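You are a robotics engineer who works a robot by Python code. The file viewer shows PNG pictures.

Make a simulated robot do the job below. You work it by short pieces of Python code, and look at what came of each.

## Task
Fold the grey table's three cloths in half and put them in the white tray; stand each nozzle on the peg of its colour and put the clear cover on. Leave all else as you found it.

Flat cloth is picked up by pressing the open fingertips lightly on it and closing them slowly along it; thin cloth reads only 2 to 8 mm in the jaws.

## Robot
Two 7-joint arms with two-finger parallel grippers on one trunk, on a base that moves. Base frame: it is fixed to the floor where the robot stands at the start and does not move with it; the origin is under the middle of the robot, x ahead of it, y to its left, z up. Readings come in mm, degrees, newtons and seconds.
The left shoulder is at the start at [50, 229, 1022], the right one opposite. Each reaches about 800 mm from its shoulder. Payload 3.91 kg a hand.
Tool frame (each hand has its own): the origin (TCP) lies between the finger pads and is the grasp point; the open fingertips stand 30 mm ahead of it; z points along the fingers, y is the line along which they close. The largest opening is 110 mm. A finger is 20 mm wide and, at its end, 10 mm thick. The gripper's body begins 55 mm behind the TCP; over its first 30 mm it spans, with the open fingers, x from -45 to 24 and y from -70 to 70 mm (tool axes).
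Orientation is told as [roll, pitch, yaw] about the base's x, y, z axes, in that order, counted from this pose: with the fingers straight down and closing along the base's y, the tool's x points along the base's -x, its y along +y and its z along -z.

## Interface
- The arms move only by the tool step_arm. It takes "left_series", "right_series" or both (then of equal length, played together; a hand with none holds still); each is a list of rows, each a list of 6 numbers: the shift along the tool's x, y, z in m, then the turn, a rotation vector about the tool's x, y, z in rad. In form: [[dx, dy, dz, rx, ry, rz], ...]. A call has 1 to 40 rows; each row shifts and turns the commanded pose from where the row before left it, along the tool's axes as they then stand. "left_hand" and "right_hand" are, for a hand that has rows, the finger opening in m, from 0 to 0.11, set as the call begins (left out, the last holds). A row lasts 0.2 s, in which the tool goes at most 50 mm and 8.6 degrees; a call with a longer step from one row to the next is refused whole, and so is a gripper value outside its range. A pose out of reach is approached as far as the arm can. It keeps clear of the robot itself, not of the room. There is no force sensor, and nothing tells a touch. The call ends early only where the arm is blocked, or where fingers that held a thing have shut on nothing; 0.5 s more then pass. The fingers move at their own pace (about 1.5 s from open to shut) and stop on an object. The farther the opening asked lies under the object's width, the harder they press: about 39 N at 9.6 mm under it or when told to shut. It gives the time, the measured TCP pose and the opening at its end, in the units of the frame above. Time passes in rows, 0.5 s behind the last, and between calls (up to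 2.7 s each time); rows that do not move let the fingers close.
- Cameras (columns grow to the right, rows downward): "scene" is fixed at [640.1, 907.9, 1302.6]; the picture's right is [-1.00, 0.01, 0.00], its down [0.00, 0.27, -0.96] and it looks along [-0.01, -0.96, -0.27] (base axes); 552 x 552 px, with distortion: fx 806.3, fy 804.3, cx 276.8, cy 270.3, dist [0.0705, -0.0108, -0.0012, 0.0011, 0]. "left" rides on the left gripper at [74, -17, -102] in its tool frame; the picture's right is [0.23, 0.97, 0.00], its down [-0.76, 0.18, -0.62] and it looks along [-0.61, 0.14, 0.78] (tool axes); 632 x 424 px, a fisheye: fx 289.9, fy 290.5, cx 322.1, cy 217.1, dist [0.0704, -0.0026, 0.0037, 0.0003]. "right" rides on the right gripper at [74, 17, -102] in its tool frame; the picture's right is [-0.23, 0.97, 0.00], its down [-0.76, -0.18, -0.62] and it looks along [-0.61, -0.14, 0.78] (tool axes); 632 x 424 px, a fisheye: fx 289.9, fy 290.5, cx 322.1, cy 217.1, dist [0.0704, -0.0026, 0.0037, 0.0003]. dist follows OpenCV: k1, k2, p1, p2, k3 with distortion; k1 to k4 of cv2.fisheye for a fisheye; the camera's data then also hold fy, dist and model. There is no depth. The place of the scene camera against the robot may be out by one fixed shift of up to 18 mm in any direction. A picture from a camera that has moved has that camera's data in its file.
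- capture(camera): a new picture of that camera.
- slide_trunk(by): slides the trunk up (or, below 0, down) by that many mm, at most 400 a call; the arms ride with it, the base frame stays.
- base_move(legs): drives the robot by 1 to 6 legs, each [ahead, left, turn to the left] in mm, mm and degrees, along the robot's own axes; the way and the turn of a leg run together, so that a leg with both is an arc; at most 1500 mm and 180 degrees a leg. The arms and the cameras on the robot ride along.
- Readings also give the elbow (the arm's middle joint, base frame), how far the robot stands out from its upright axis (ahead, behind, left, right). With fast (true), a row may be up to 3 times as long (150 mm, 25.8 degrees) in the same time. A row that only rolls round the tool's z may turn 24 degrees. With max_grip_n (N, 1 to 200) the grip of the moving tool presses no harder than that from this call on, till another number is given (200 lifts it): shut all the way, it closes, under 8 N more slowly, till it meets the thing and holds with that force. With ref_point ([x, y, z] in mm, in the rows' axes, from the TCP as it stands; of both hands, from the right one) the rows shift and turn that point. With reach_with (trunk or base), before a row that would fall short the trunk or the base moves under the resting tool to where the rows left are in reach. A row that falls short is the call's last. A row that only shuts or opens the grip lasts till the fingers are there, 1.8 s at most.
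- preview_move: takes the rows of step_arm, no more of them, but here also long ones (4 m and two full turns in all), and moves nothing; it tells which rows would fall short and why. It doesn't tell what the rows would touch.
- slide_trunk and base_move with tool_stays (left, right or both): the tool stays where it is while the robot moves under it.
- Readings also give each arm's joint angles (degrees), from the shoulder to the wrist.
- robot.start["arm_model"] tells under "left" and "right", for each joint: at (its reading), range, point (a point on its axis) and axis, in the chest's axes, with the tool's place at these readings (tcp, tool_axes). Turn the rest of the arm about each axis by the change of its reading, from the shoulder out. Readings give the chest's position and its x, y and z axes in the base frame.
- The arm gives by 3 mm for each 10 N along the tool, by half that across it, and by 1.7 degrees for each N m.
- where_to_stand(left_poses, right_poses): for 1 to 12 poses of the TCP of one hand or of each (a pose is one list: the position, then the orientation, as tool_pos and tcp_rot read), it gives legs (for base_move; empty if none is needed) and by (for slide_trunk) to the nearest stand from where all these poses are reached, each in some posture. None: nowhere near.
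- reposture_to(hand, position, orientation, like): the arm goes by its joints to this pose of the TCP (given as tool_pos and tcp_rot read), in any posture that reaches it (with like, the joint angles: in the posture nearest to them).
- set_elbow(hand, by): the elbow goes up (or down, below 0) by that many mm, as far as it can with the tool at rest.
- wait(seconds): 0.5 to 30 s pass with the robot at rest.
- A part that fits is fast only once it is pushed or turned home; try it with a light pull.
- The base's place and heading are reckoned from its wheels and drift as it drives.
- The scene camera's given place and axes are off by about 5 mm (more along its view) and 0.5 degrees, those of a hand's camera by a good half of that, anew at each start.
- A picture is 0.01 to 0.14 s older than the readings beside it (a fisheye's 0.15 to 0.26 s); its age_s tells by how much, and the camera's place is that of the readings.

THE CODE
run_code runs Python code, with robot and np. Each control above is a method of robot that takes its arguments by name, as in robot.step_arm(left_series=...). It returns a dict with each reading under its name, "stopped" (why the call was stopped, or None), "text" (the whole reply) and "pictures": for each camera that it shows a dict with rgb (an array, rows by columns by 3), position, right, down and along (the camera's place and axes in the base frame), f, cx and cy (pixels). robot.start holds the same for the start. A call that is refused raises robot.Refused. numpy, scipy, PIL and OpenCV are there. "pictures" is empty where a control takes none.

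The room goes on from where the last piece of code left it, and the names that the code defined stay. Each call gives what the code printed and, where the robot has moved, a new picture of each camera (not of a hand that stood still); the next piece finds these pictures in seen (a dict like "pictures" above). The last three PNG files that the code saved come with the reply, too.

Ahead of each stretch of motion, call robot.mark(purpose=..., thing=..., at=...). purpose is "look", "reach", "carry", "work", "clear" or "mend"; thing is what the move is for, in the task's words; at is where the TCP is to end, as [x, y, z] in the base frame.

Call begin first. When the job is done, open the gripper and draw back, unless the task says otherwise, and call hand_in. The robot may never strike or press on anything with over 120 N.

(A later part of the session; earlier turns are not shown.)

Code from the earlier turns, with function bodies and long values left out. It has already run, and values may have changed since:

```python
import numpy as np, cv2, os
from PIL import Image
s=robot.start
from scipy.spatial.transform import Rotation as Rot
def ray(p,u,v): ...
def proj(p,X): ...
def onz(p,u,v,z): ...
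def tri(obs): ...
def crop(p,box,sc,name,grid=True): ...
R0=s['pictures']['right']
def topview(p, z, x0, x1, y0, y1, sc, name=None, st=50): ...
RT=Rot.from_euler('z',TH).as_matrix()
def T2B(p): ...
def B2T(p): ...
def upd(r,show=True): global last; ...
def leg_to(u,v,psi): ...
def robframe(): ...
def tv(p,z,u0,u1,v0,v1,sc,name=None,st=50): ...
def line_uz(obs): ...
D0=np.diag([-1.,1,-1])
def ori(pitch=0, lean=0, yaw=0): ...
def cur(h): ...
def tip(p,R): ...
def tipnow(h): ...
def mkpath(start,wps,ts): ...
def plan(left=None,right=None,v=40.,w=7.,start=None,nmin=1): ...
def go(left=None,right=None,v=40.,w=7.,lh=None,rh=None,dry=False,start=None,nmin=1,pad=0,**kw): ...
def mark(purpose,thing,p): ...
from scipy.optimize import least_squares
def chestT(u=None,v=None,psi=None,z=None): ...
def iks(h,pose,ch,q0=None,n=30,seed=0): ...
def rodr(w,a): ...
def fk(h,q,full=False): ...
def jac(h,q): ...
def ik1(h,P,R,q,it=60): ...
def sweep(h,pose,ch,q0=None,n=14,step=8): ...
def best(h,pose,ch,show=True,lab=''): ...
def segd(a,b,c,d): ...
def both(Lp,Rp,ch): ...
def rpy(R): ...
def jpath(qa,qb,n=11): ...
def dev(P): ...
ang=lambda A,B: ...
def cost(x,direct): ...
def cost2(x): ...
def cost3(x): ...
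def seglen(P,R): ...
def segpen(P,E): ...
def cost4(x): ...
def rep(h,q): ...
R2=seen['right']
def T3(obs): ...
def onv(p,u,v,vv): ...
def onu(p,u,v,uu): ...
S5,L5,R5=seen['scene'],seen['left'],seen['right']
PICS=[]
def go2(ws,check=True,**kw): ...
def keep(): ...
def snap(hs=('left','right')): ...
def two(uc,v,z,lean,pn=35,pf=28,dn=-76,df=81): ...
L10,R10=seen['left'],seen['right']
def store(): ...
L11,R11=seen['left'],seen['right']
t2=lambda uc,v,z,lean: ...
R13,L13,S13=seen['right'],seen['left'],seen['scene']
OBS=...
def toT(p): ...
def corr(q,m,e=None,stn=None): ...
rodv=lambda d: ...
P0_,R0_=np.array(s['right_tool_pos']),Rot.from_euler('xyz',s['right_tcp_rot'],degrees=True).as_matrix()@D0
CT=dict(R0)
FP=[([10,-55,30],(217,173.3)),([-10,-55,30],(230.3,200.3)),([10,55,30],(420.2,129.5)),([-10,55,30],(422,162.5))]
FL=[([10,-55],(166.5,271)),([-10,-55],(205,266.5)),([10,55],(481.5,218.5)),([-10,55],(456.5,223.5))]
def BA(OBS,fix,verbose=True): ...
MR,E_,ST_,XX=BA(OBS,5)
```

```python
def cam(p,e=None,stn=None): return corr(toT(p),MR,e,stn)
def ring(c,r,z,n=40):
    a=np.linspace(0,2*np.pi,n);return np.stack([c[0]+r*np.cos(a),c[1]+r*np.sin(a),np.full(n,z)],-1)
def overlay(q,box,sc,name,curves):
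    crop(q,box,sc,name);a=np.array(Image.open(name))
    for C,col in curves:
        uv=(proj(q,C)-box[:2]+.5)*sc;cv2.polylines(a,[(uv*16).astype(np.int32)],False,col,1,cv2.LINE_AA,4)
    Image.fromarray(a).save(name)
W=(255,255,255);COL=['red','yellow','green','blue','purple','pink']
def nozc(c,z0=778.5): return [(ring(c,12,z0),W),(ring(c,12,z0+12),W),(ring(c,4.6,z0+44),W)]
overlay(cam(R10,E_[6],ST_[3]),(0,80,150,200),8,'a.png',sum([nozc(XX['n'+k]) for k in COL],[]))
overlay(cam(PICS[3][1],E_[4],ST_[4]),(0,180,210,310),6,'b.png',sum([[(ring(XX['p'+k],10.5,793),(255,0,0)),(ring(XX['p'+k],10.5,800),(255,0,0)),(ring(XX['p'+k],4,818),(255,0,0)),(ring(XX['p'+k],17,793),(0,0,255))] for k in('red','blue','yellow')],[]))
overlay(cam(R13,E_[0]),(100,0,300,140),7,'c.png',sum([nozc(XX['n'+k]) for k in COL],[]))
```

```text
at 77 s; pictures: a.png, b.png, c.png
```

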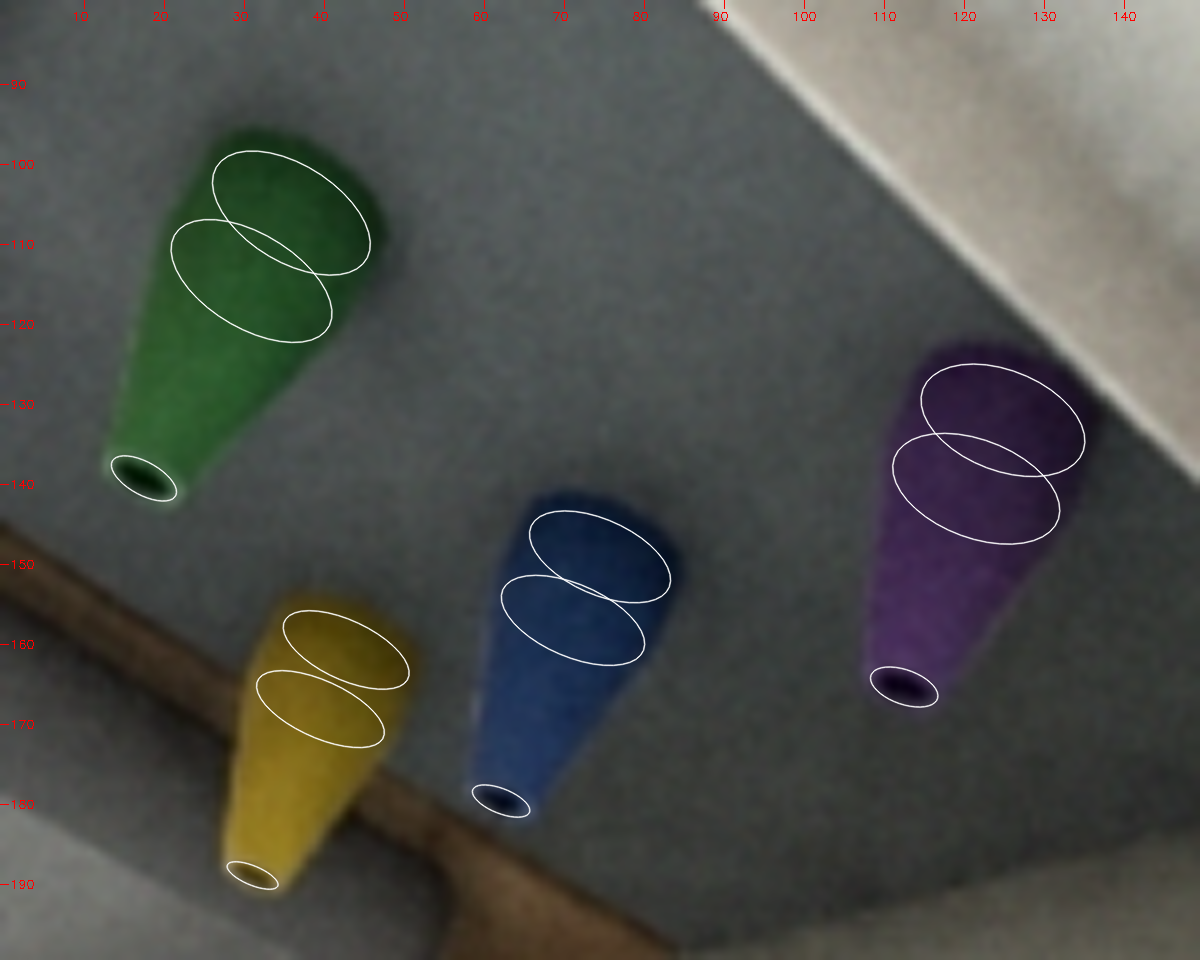

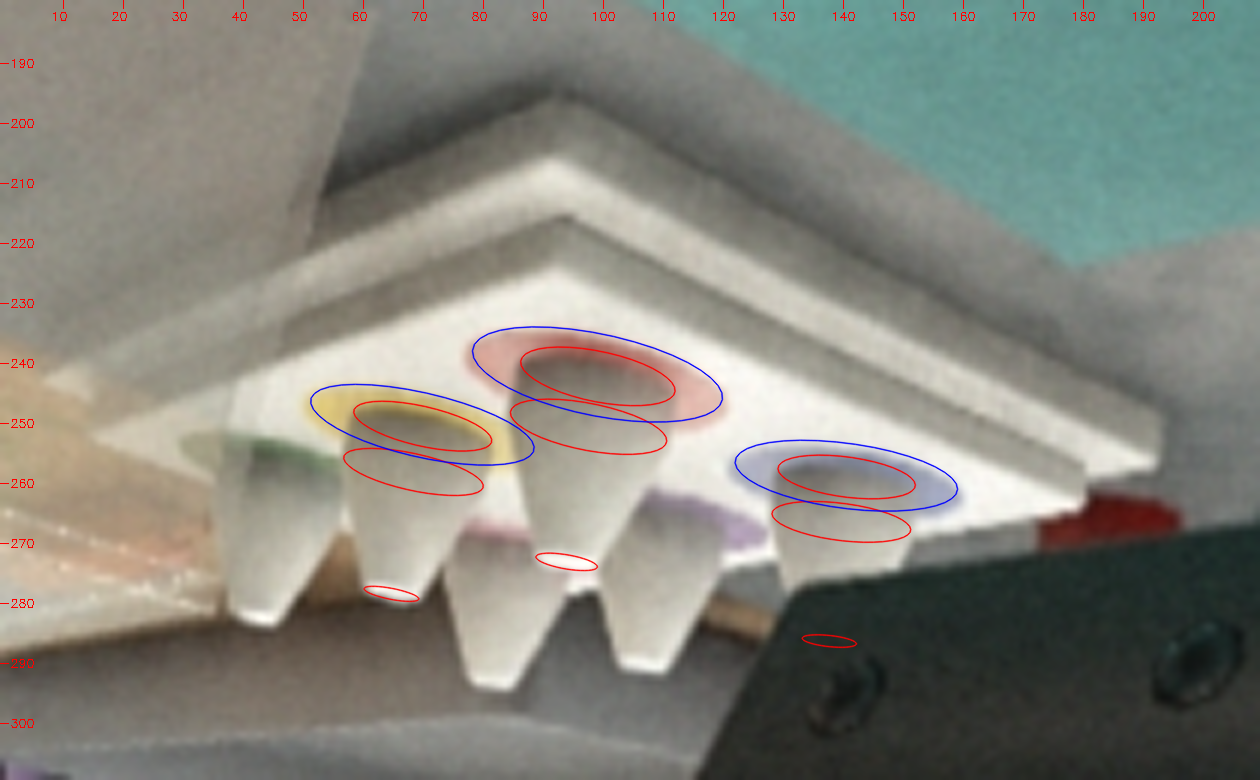

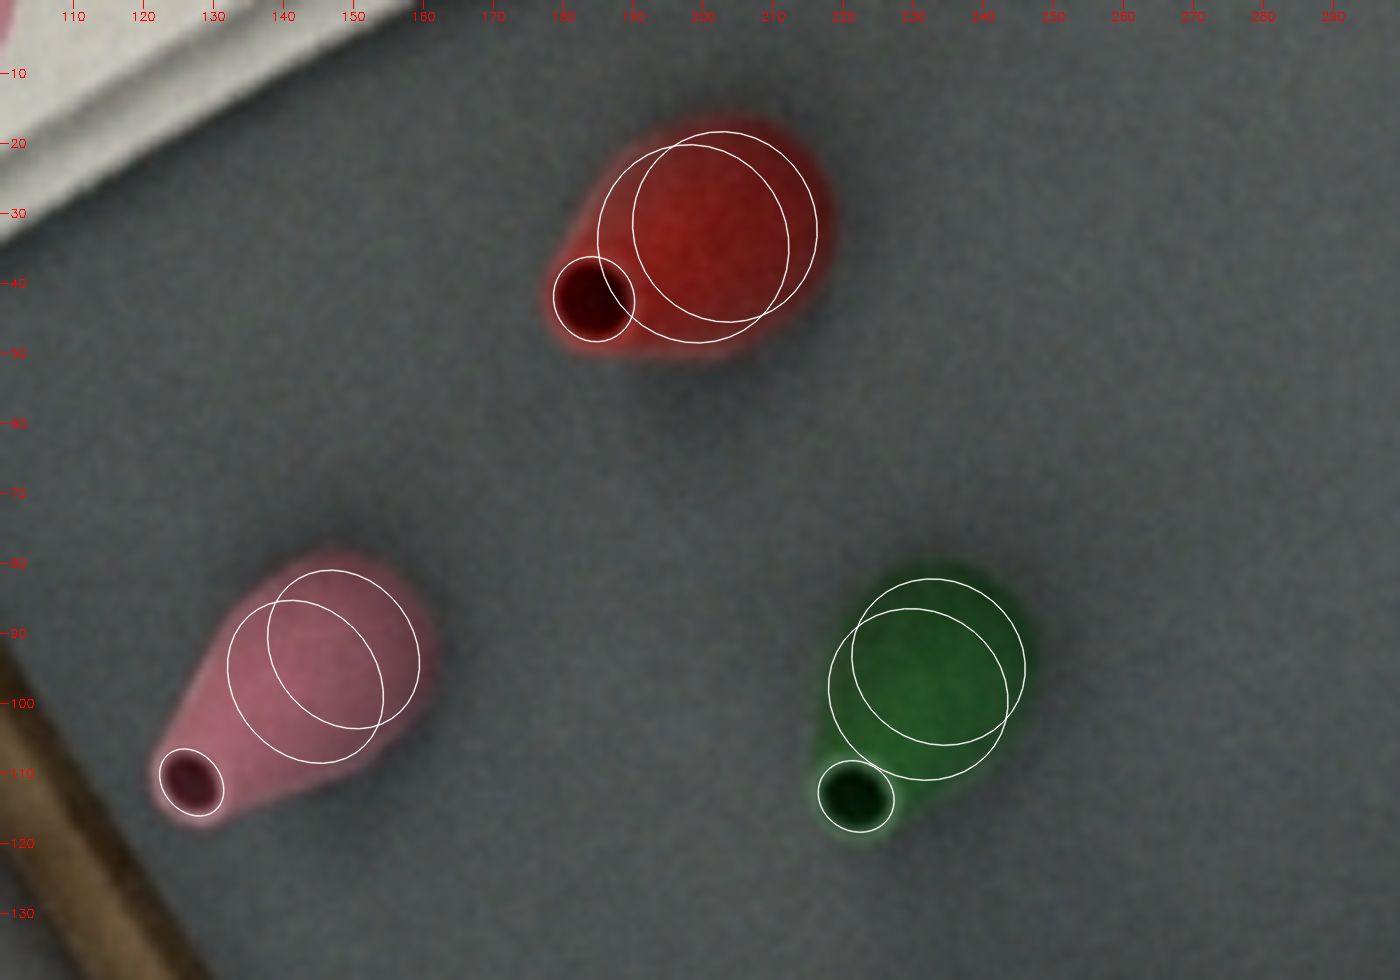

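```python
print(chestT()[0])
for ch in (chestT(),chestT(-245,-425,20)):
    for k in COL:
        best('right',tip([*XX['n'+k][:2],783],ori(14)),ch,lab='pick '+k)
    for k in('red','green','blue'):
        for yw in(0,45):
            best('right',tip([*XX['p'+k][:2],797],ori(14,0,yw)),ch,lab='place %s %d'%(k,yw))
    best('right',tip([230,-590,860],ori(14,0,45)),ch,lab='above')
    best('right',tip([115,-640,845],ori(0)),ch,lab='knob');best('right',tip([253,-637,920],ori(0)),ch,lab='cover above')
    print()
crop(R10,(130,150,330,270),6,'a.png');crop(PICS[7][1],(60,90,300,220),5,'b.png')
```

```text
[-168.4 -416.9 1022.9]
pick red right [ 110.   74. -118.  119. -103.   74. -113.] elb [ 149. -522.   26.] margin 25 n ok 15
pick yellow right [ 104.   68. -114.   83.  -91.   68. -145.] elb [ 179. -511.   25.] margin 27 n ok 15
pick green right [  95.   68. -101.  104. -102.   76. -122.] elb [ 185. -509.    8.] margin 39 n ok 15
pick blue right [  99.   60. -107.   84.  -95.   71. -135.] elb [ 219. -489.   20.] margin 37 n ok 15
pick purple right [  94.   48. -100.   80.  -98.   74. -126.] elb [ 271. -447.   10.] margin 41 n ok 15
pick pink right [ 102.   83. -108.  111. -101.   75. -131.] elb [ 106. -535.    6.] margin 33 n ok 15
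place red 0 right [ 129.   81. -134.  145. -105.   81.  -96.] elb [ 106. -533.   28.] margin -1 n ok 0
place red 45 right [ 143.   93. -145.  142.  -99.   78. -154.] elb [  59. -539.  -15.] margin 2 n ok 0
place green 0 right [ 152.  120. -141.  143. -113.  106. -131.] elb [  -4. -503. -136.] margin 1 n ok 0
place green 45 right [  70.  111.  -77.  137.  -90.   67. -178.] elb [ -36. -525.   37.] margin -6 n ok 0
place blue 0 right [ 120.   78. -126.  136. -104.   79. -102.] elb [ 124. -529.   30.] margin 8 n ok 15
place blue 45 right [ 125.   86. -129.  133.  -96.   72. -158.] elb [  88. -537.   11.] margin 11 n ok 15
above right [ 151.   91. -138.  141.  -86.   87. -154.] elb [  67. -539.   -0.] margin 3 n ok 0
knob right [ 160.  110. -138.  156.  -78.  115. -102.] elb [  33. -526.  -90.] margin -12 n ok 0
cover above right [ 154.   81. -134.  125.  -71.  101. -118.] elb [  91. -533.   52.] margin 13 n ok 11

pick red right [  95.   66. -101.  101. -101.   76. -123.] elb [ 194. -504.    8.] margin 39 n ok 15
pick yellow right [  91.   54.  -97.   56.  -91.   72. -158.] elb [ 247. -469.   -0.] margin 14 n ok 15
pick green right [  93.   57. -100.   83.  -98.   74. -132.] elb [ 234. -479.    8.] margin 40 n ok 15
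pick blue right [  91.   47.  -98.   56.  -92.   72. -149.] elb [ 277. -441.    2.] margin 23 n ok 15
pick purple right [  91.   35.  -99.   50.  -92.   73. -143.] elb [ 317. -388.    2.] margin 29 n ok 15
pick pink right [ 100.   71. -107.   91.  -96.   72. -138.] elb [ 168. -516.   14.] margin 34 n ok 15
place red 0 right [ 120.   74. -125.  129. -102.   76. -105.] elb [ 144. -522.   40.] margin 15 n ok 15
place red 45 right [ 124.   80. -129.  126.  -94.   69. -160.] elb [ 113. -532.   27.] margin 12 n ok 15
place green 0 right [ 129.   95. -130.  128. -104.   83. -125.] elb [  50. -539.  -17.] margin 16 n ok 15
place green 45 right [  70.   97.  -74.  123.  -90.   71. -179.] elb [  33. -539.   12.] margin -7 n ok 0
place blue 0 right [ 104.   72. -109.  119. -102.   78. -111.] elb [ 164. -517.   23.] margin 25 n ok 15
place blue 45 right [ 121.   74. -128.  116.  -89.   66. -166.] elb [ 141. -523.   41.] margin 6 n ok 13
above right [  71.   80.  -59.  125.  -90.   89. -161.] elb [ 119. -532.  -13.] margin 11 n ok 16
knob right [ 150.   93. -138.  141.  -82.  100. -110.] elb [  61. -539.  -11.] margin 3 n ok 0
cover above right [ 141.   70. -129.  108.  -72.   95. -127.] elb [ 135. -516.   85.] margin 18 n ok 9
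at 77 s; pictures: a.png, b.png
```

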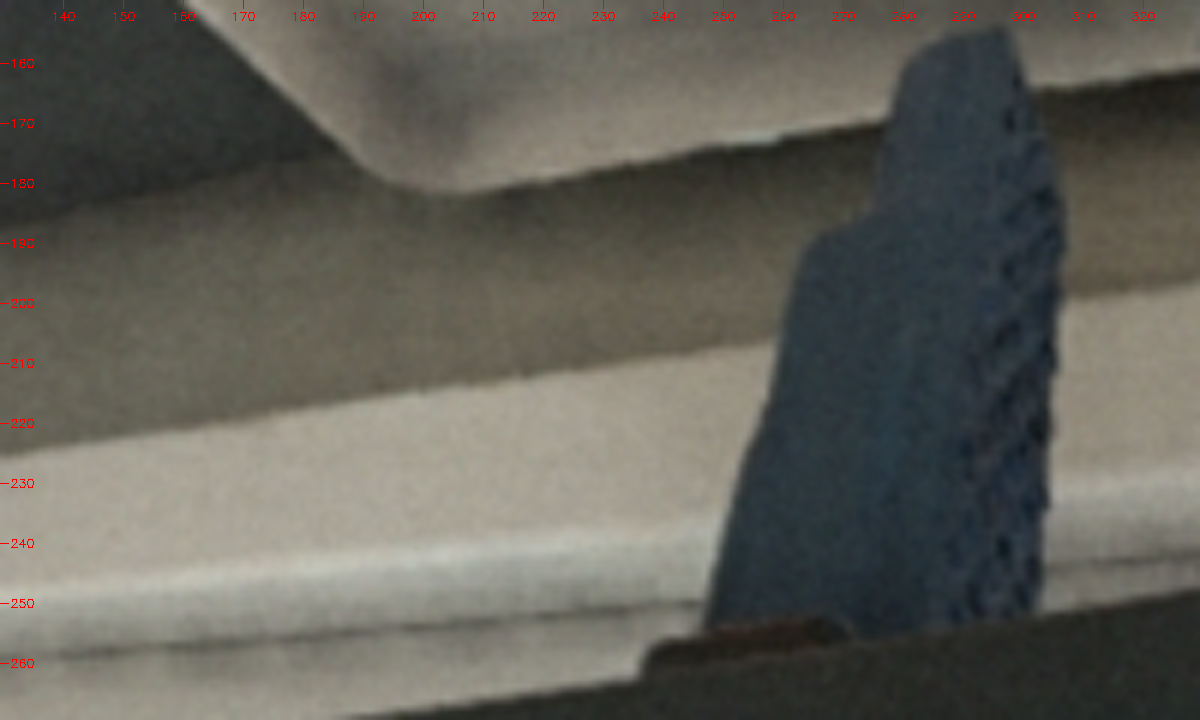

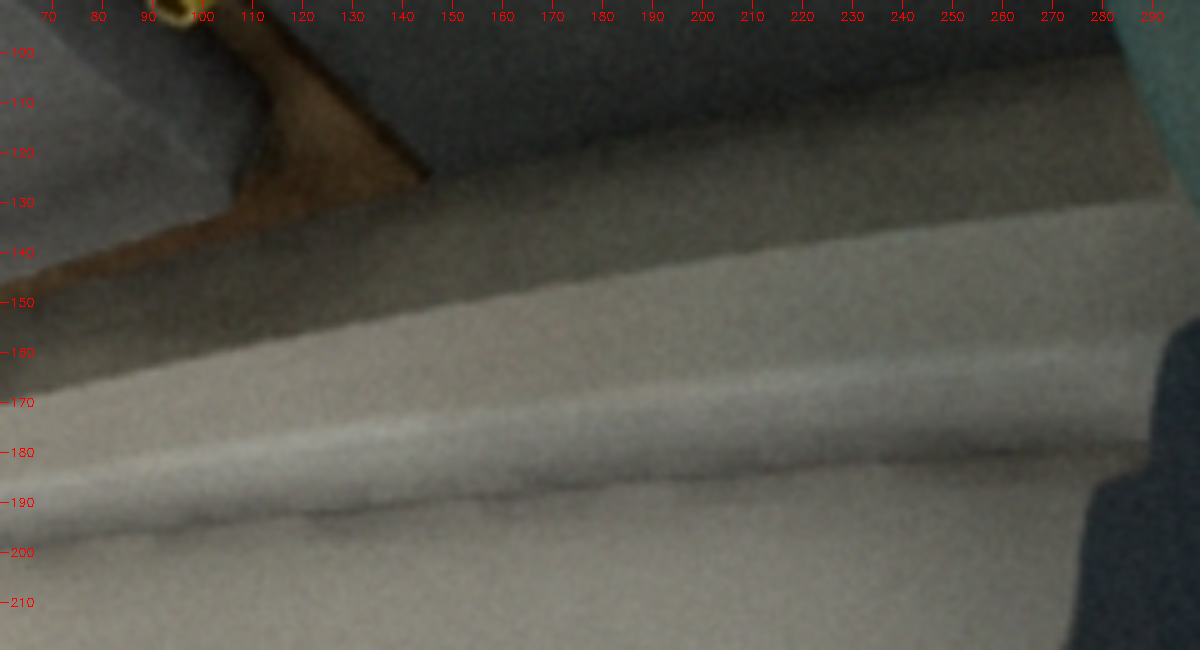

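```python
def line_uz2(obs):
    A=[];b=[]
    for q,u,v in obs:
        o,d=ray(q,u,v);n=np.array([d[2],-d[0]]);n/=np.linalg.norm(n);A.append(n);b.append(n@o[[0,2]])
    x=np.linalg.lstsq(np.array(A),np.array(b),rcond=None)[0];return x,np.array(A)@x-b
a,b,c5=cam(R10,E_[6],ST_[3]),cam(PICS[7][1],E_[1]),cam(R5,E_[7],ST_[2])
print(line_uz2([(a,130,225),(a,200,214),(a,320,197.5),(b,100,160.5),(b,200,141),(b,280,131),(c5,200,229),(c5,100,253)]))
ch=chestT(-248,-425,20)
for k in COL: best('right',tip([*XX['n'+k][:2],783],ori(16)),ch,lab='pick '+k)
for k in('red','green','blue','pink'):
    for z in(797,855): best('right',tip([*XX['p'+k][:2],z],ori(16,0,-45)),ch,lab='place %s %d'%(k,z))
```

```text
(array([550.8, 862.1]), array([ 1.1,  0.3,  0.1,  1.3, -0.2,  0. ,  1.2, -3.8]))
pick red right [  95.   66. -101.  102. -103.   74. -122.] elb [ 192. -505.    8.] margin 41 n ok 15
pick yellow right [  95.   55. -105.   58.  -88.   67. -156.] elb [ 244. -471.   11.] margin 16 n ok 15
pick green right [  94.   58. -100.   84. -100.   72. -131.] elb [ 232. -481.    8.] margin 41 n ok 15
pick blue right [  95.   47. -106.   58.  -89.   68. -148.] elb [ 275. -443.   14.] margin 24 n ok 15
pick purple right [  95.   35. -107.   52.  -88.   68. -141.] elb [ 315. -390.   16.] margin 31 n ok 15
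pick pink right [ 100.   72. -108.   93.  -98.   70. -137.] elb [ 165. -517.   14.] margin 35 n ok 15
place red 797 right [ 100.   66. -105.  125. -103.   92.  -57.] elb [ 190. -505.   21.] margin 19 n ok 11
place red 855 right [ 121.   64. -116.  124.  -92.   93.  -59.] elb [ 183. -501.   69.] margin 20 n ok 10
place green 797 right [ 123.   83. -127.  126. -105.   89.  -72.] elb [ 101. -535.   18.] margin 18 n ok 14
place green 855 right [ 130.   83. -123.  126.  -98.   97.  -75.] elb [  99. -535.   26.] margin 18 n ok 14
place blue 797 right [ 107.   62. -113.  114. -101.   87.  -63.] elb [ 207. -494.   39.] margin 28 n ok 11
place blue 855 right [ 119.   61. -117.  114.  -92.   90.  -65.] elb [ 199. -491.   73.] margin 25 n ok 10
place pink 797 right [ 114.   78. -119.  116. -104.   86.  -77.] elb [ 130. -528.   25.] margin 28 n ok 14
place pink 855 right [ 127.   77. -123.  115.  -97.   93.  -79.] elb [ 126. -527.   44.] margin 22 n ok 13
at 77 s; pictures: none, as the robot has not moved
```

```python
mark('reach','purple nozzle',tip([494,-525,783],ori(14))[0])
r=upd(robot.base_move(legs=[leg_to(-246,-422,19.8)]))
```

```text
t 78.0 stopped None base [312.7, -662.9, 28.0] chest [313.3, -661.4, 1022.9]
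  left T [ 161.6 -299.6  944.5] rot [-0.1, -15.0, -11.7] w 15.6 q [114.6, 16.5, -98.3, 100.7, -77.2, 73.8, -136.4] elb [ -43.4  -28.2 1146.9]
  right T [ 341.4 -523.5  946. ] rot [0.2, -5.1, 8.0] w 15.6 q [100.5, 50.3, -85.0, 86.6, -88.2, 100.5, -123.6] elb [ 150.9 -758.4 1063.2]
at 78 s; pictures: scene, right, left
```

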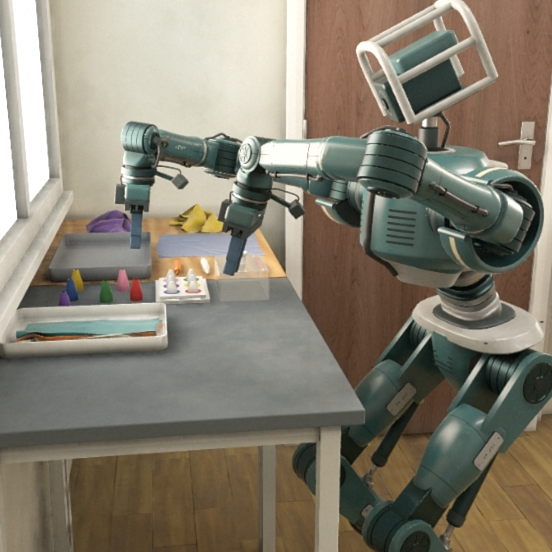

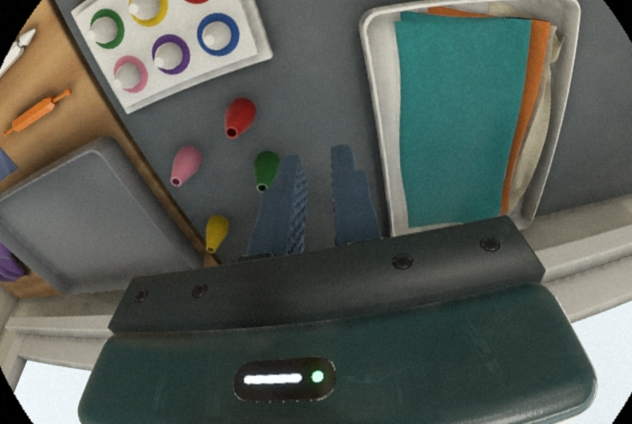

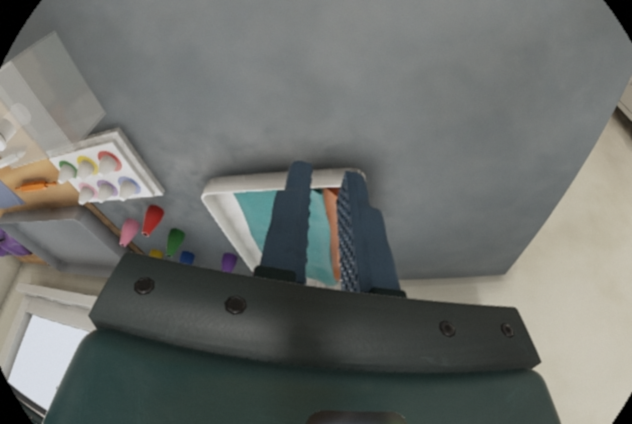

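```python
store();R14=seen['right'];q14=cam(R14)
topview(q14,795,260,600,-510,-240,3,'a.png')
overlay(q14,(70,0,300,270),5,'b.png',[(ring(XX['n'+k],5.5,822.6),W) for k in COL]+[(ring(XX['p'+k],4.3,818),(255,0,0)) for k in COL]+[(ring(XX['p'+k],17.3,793.3),(0,0,0)) for k in COL])
```

```text
at 78 s; pictures: a.png, b.png
```

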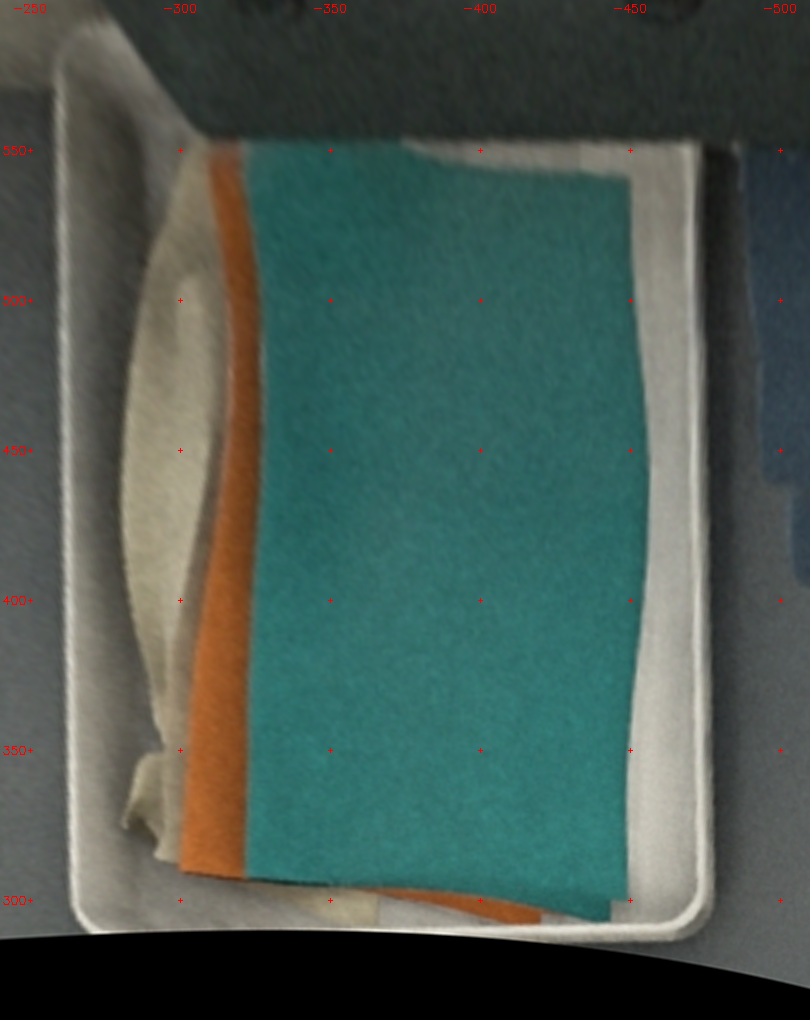

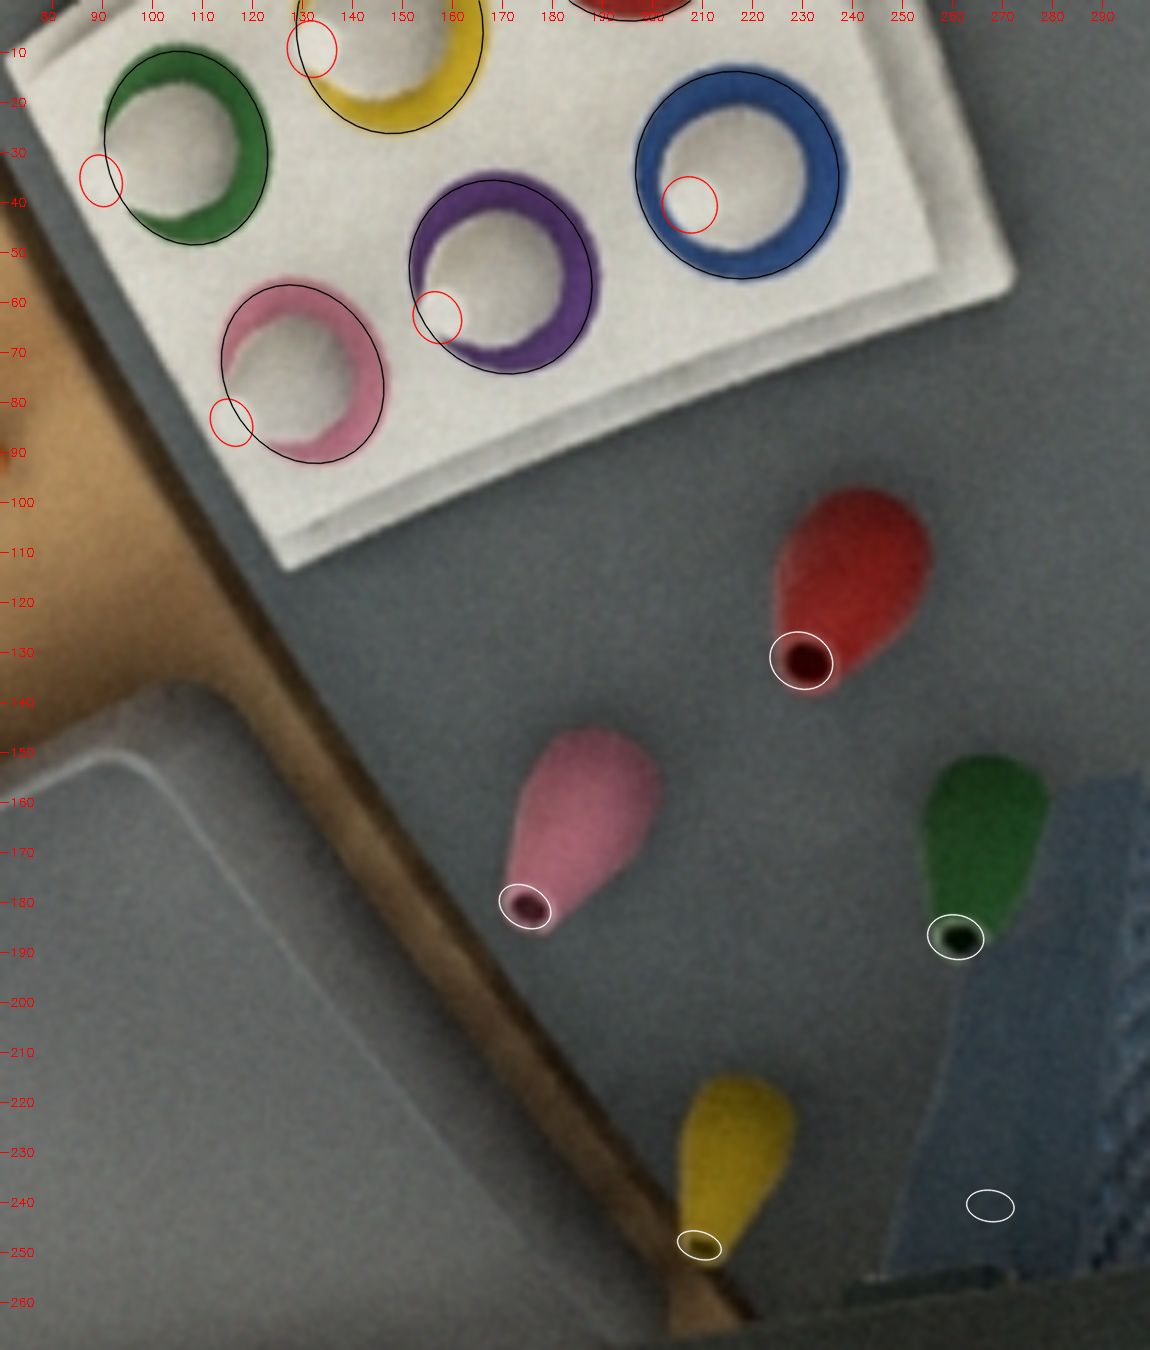

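```python
fs=sorted(os.listdir('pics'));print(len(fs),fs)
crop(R14,(380,0,600,120),6,'a.png')
```

```text
192 ['000_left.json', '000_left.png', '000_right.json', '000_right.png', '000_scene.json', '000_scene.png', '001_left.json', '001_left.png', '001_right.json', '001_right.png', '001_scene.json', '001_scene.png', '014_left.json', '014_left.png', '014_right.json', '014_right.png', '014_scene.json', '014_scene.png', '016_left.json', '016_left.png', '016_right.json', '016_right.png', '016_scene.json', '016_scene.png', '018_left.json', '018_left.png', '018_right.json', '018_right.png', '018_scene.json', '018_scene.png', '024_left.json', '024_left.png', '024_right.json', '024_right.png', '024_scene.json', '024_scene.png', '026_left.json', '026_left.png', '026_right.json', '026_right.png', '026_scene.json', '026_scene.png', '029_left.json', '029_left.png', '029_right.json', '029_right.png', '029_scene.json', '029_scene.png', '032_left.json', '032_left.png', '032_right.json', '032_right.png', '032_scene.json', '032_scene.png', '034_left.json', '034_left.png', '034_right.json', '034_right.png', '034_scene.json', '034_scene.png', '036_left.json', '036_left.png', '036_right.json', '036_right.png', '036_scene.json', '036_scene.png', '038_left.json', '038_left.png', '038_right.json', '038_right.png', '038_scene.json', '038_scene.png', '040_left.json', '040_left.png', '040_right.json', '040_right.png', '040_scene.json', '040_scene.png', '042_left.json', '042_left.png', '042_right.json', '042_right.png', '042_scene.json', '042_scene.png', '046_left.json', '046_left.png', '046_right.json', '046_right.png', '046_scene.json', '046_scene.png', '049_left.json', '049_left.png', '049_right.json', '049_right.png', '049_scene.json', '049_scene.png', '053_left.json', '053_left.png', '053_right.json',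 '053_right.png', '053_scene.json', '053_scene.png', '055_left.json', '055_left.png', '055_right.json', '055_right.png', '055_scene.json', '055_scene.png', '059_left.json', '059_left.png', '059_right.json', '059_right.png', '059_scene.json', '059_scene.png', '062_left.json', '062_left.png', '062_right.json', '062_right.png', '062_scene.json', '062_scene.png', '064_left.json', '064_left.png', '064_right.json', '064_right.png', '064_scene.json', '064_scene.png', '066_left.json', '066_left.png', '066_right.json', '066_right.png', '066_scene.json', '066_scene.png', '069_left.json', '069_left.png', '069_right.json', '069_right.png', '069_scene.json', '069_scene.png', '072_left.json', '072_left.png', '072_right.json', '072_right.png', '072_scene.json', '072_scene.png', '076_left.json', '076_left.png', '076_right.json', '076_right.png', '076_scene.json', '076_scene.png', '078_left.json', '078_left.png', '078_right.json', '078_right.png', '078_scene.json', '078_scene.png', '081_left.json', '081_left.png', '081_right.json', '081_right.png', '081_scene.json', '081_scene.png', '085_left.json', '085_left.png', '085_right.json', '085_right.png', '085_scene.json', '085_scene.png', '089_left.json', '089_left.png', '089_right.json', '089_right.png', '089_scene.json', '089_scene.png', '092_left.json', '092_left.png', '092_right.json', '092_right.png', '092_scene.json', '092_scene.png', '096_left.json', '096_left.png', '096_right.json', '096_right.png', '096_scene.json', '096_scene.png', '098_left.json', '098_left.png', '098_right.json', '098_right.png', '098_scene.json', '098_scene.png']
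at 78 s; pictures: a.png
```

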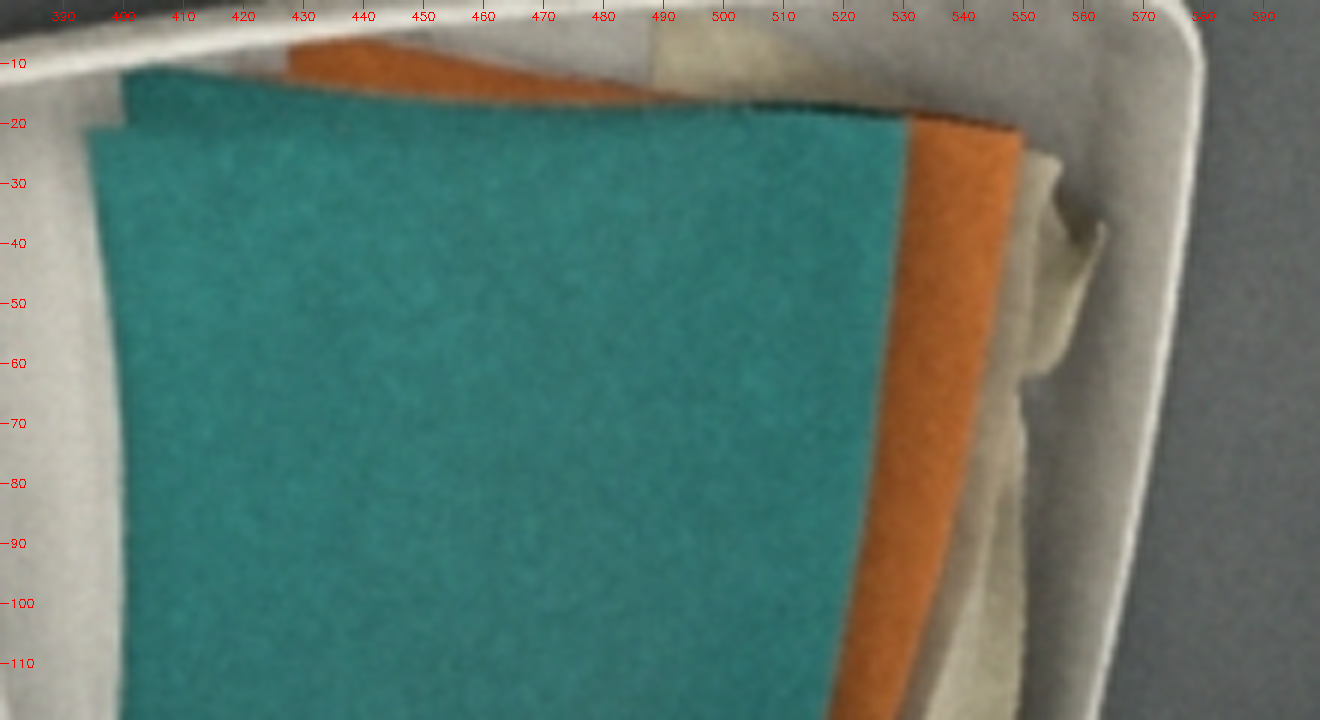

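```python
import json
print(open('pics/053_left.json').read()[:600])
def load(n,h):
    j=json.load(open(f'pics/{n:03d}_{h}.json'));p={k:(np.array(v) if isinstance(v,list) else v) for k,v in j.items()};p['rgb']=np.array(Image.open(f'pics/{n:03d}_{h}.png').convert('RGB'));return p
ims=[np.array(Image.open(f'pics/{n:03d}_left.png').convert('RGB').resize((316,212))) for n in(46,49,53,55)]
Image.fromarray(np.hstack(ims)).save('a.png')
```

```text
{"position": [728.3, -438.3, 956.7], "right": [-0.3224, 0.9265, -0.1939], "down": [0.2621, 0.2843, 0.9222], "along": [0.9096, 0.2465, -0.3344], "f": 289.9, "cx": 322.1, "cy": 217.1, "fy": 290.5, "dist": [0.0704, -0.0026, 0.0037, 0.0003], "model": "fisheye", "age_s": 0.211}
at 78 s; pictures: a.png
```

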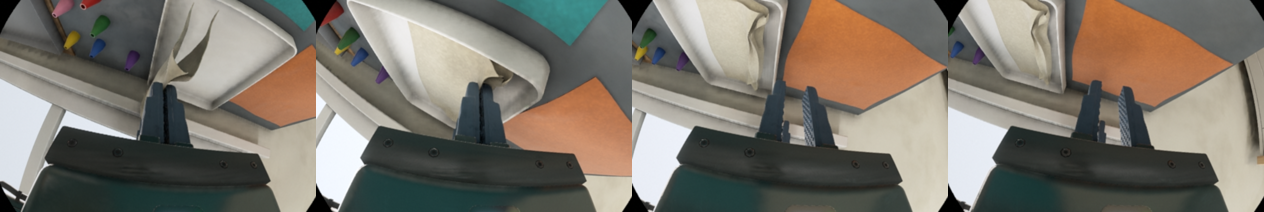

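```python
p=load(66,'left');crop(p,(340,0,620,220),5,'a.png');tv(p,784,260,600,-500,-240,3,'b.png')
p2=load(92,'left');tv(p2,784,260,600,-500,-240,3,'c.png')
```

```text
at 78 s; pictures: a.png, b.png, c.png
```

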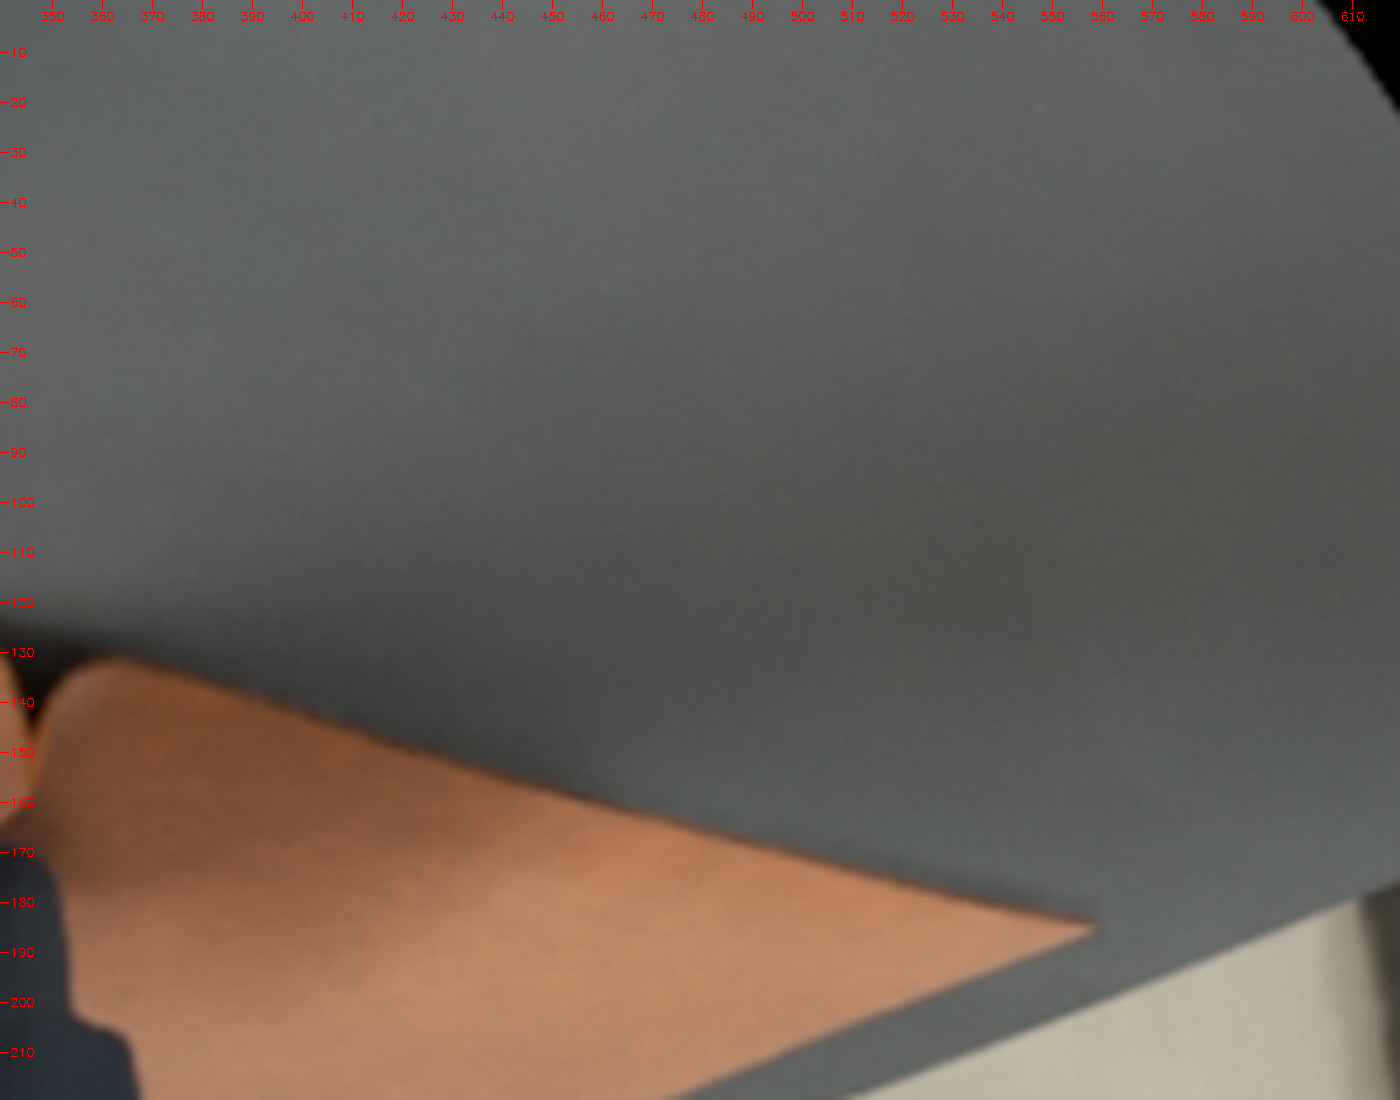

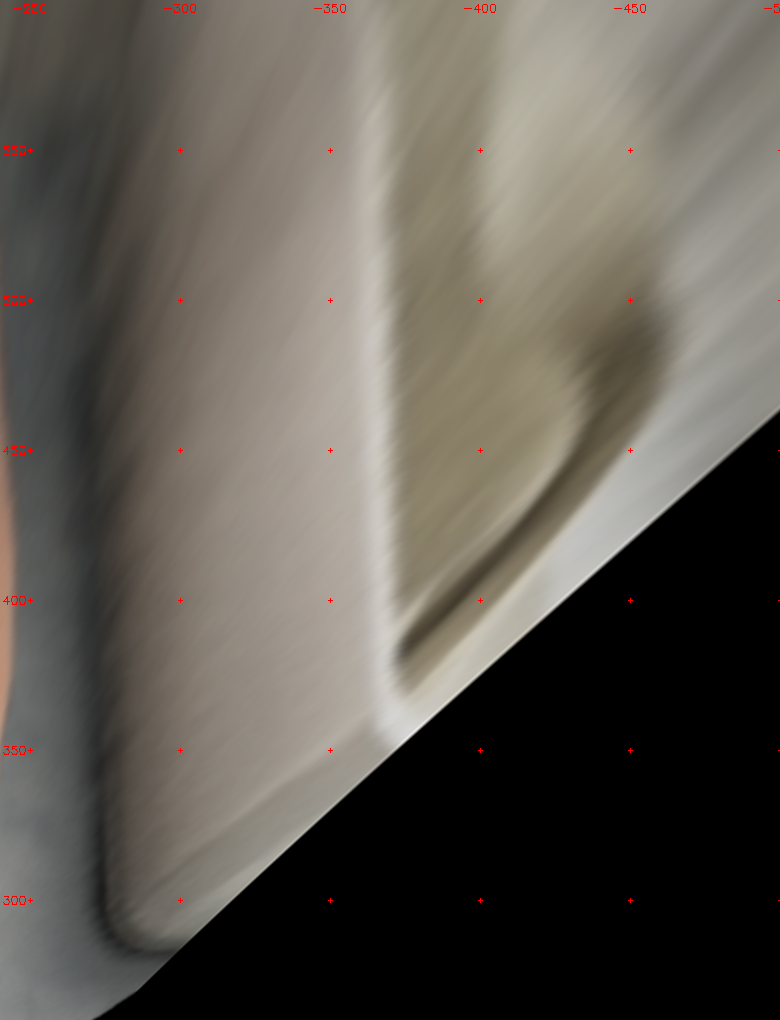

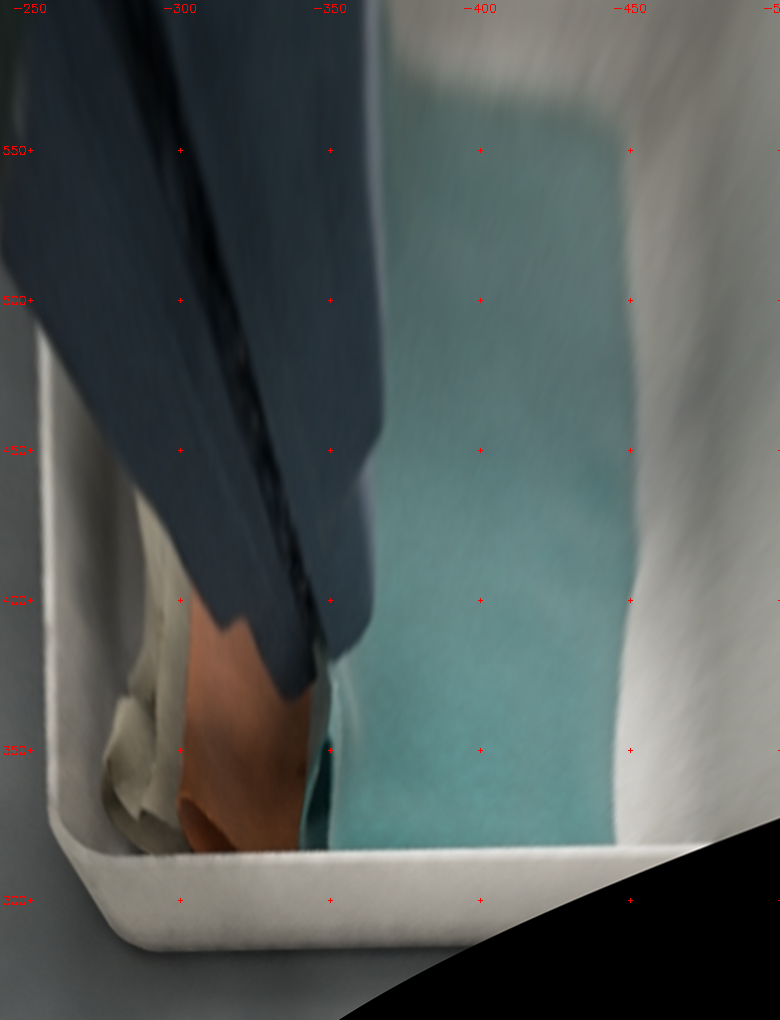

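```python
p=load(69,'left');crop(p,(340,0,620,220),5,'a.png');tv(p,784,260,600,-500,-240,3,'b.png')
p2=load(89,'left');tv(p2,784,260,600,-500,-240,3,'c.png')
```

```text
at 78 s; pictures: a.png, b.png, c.png
```

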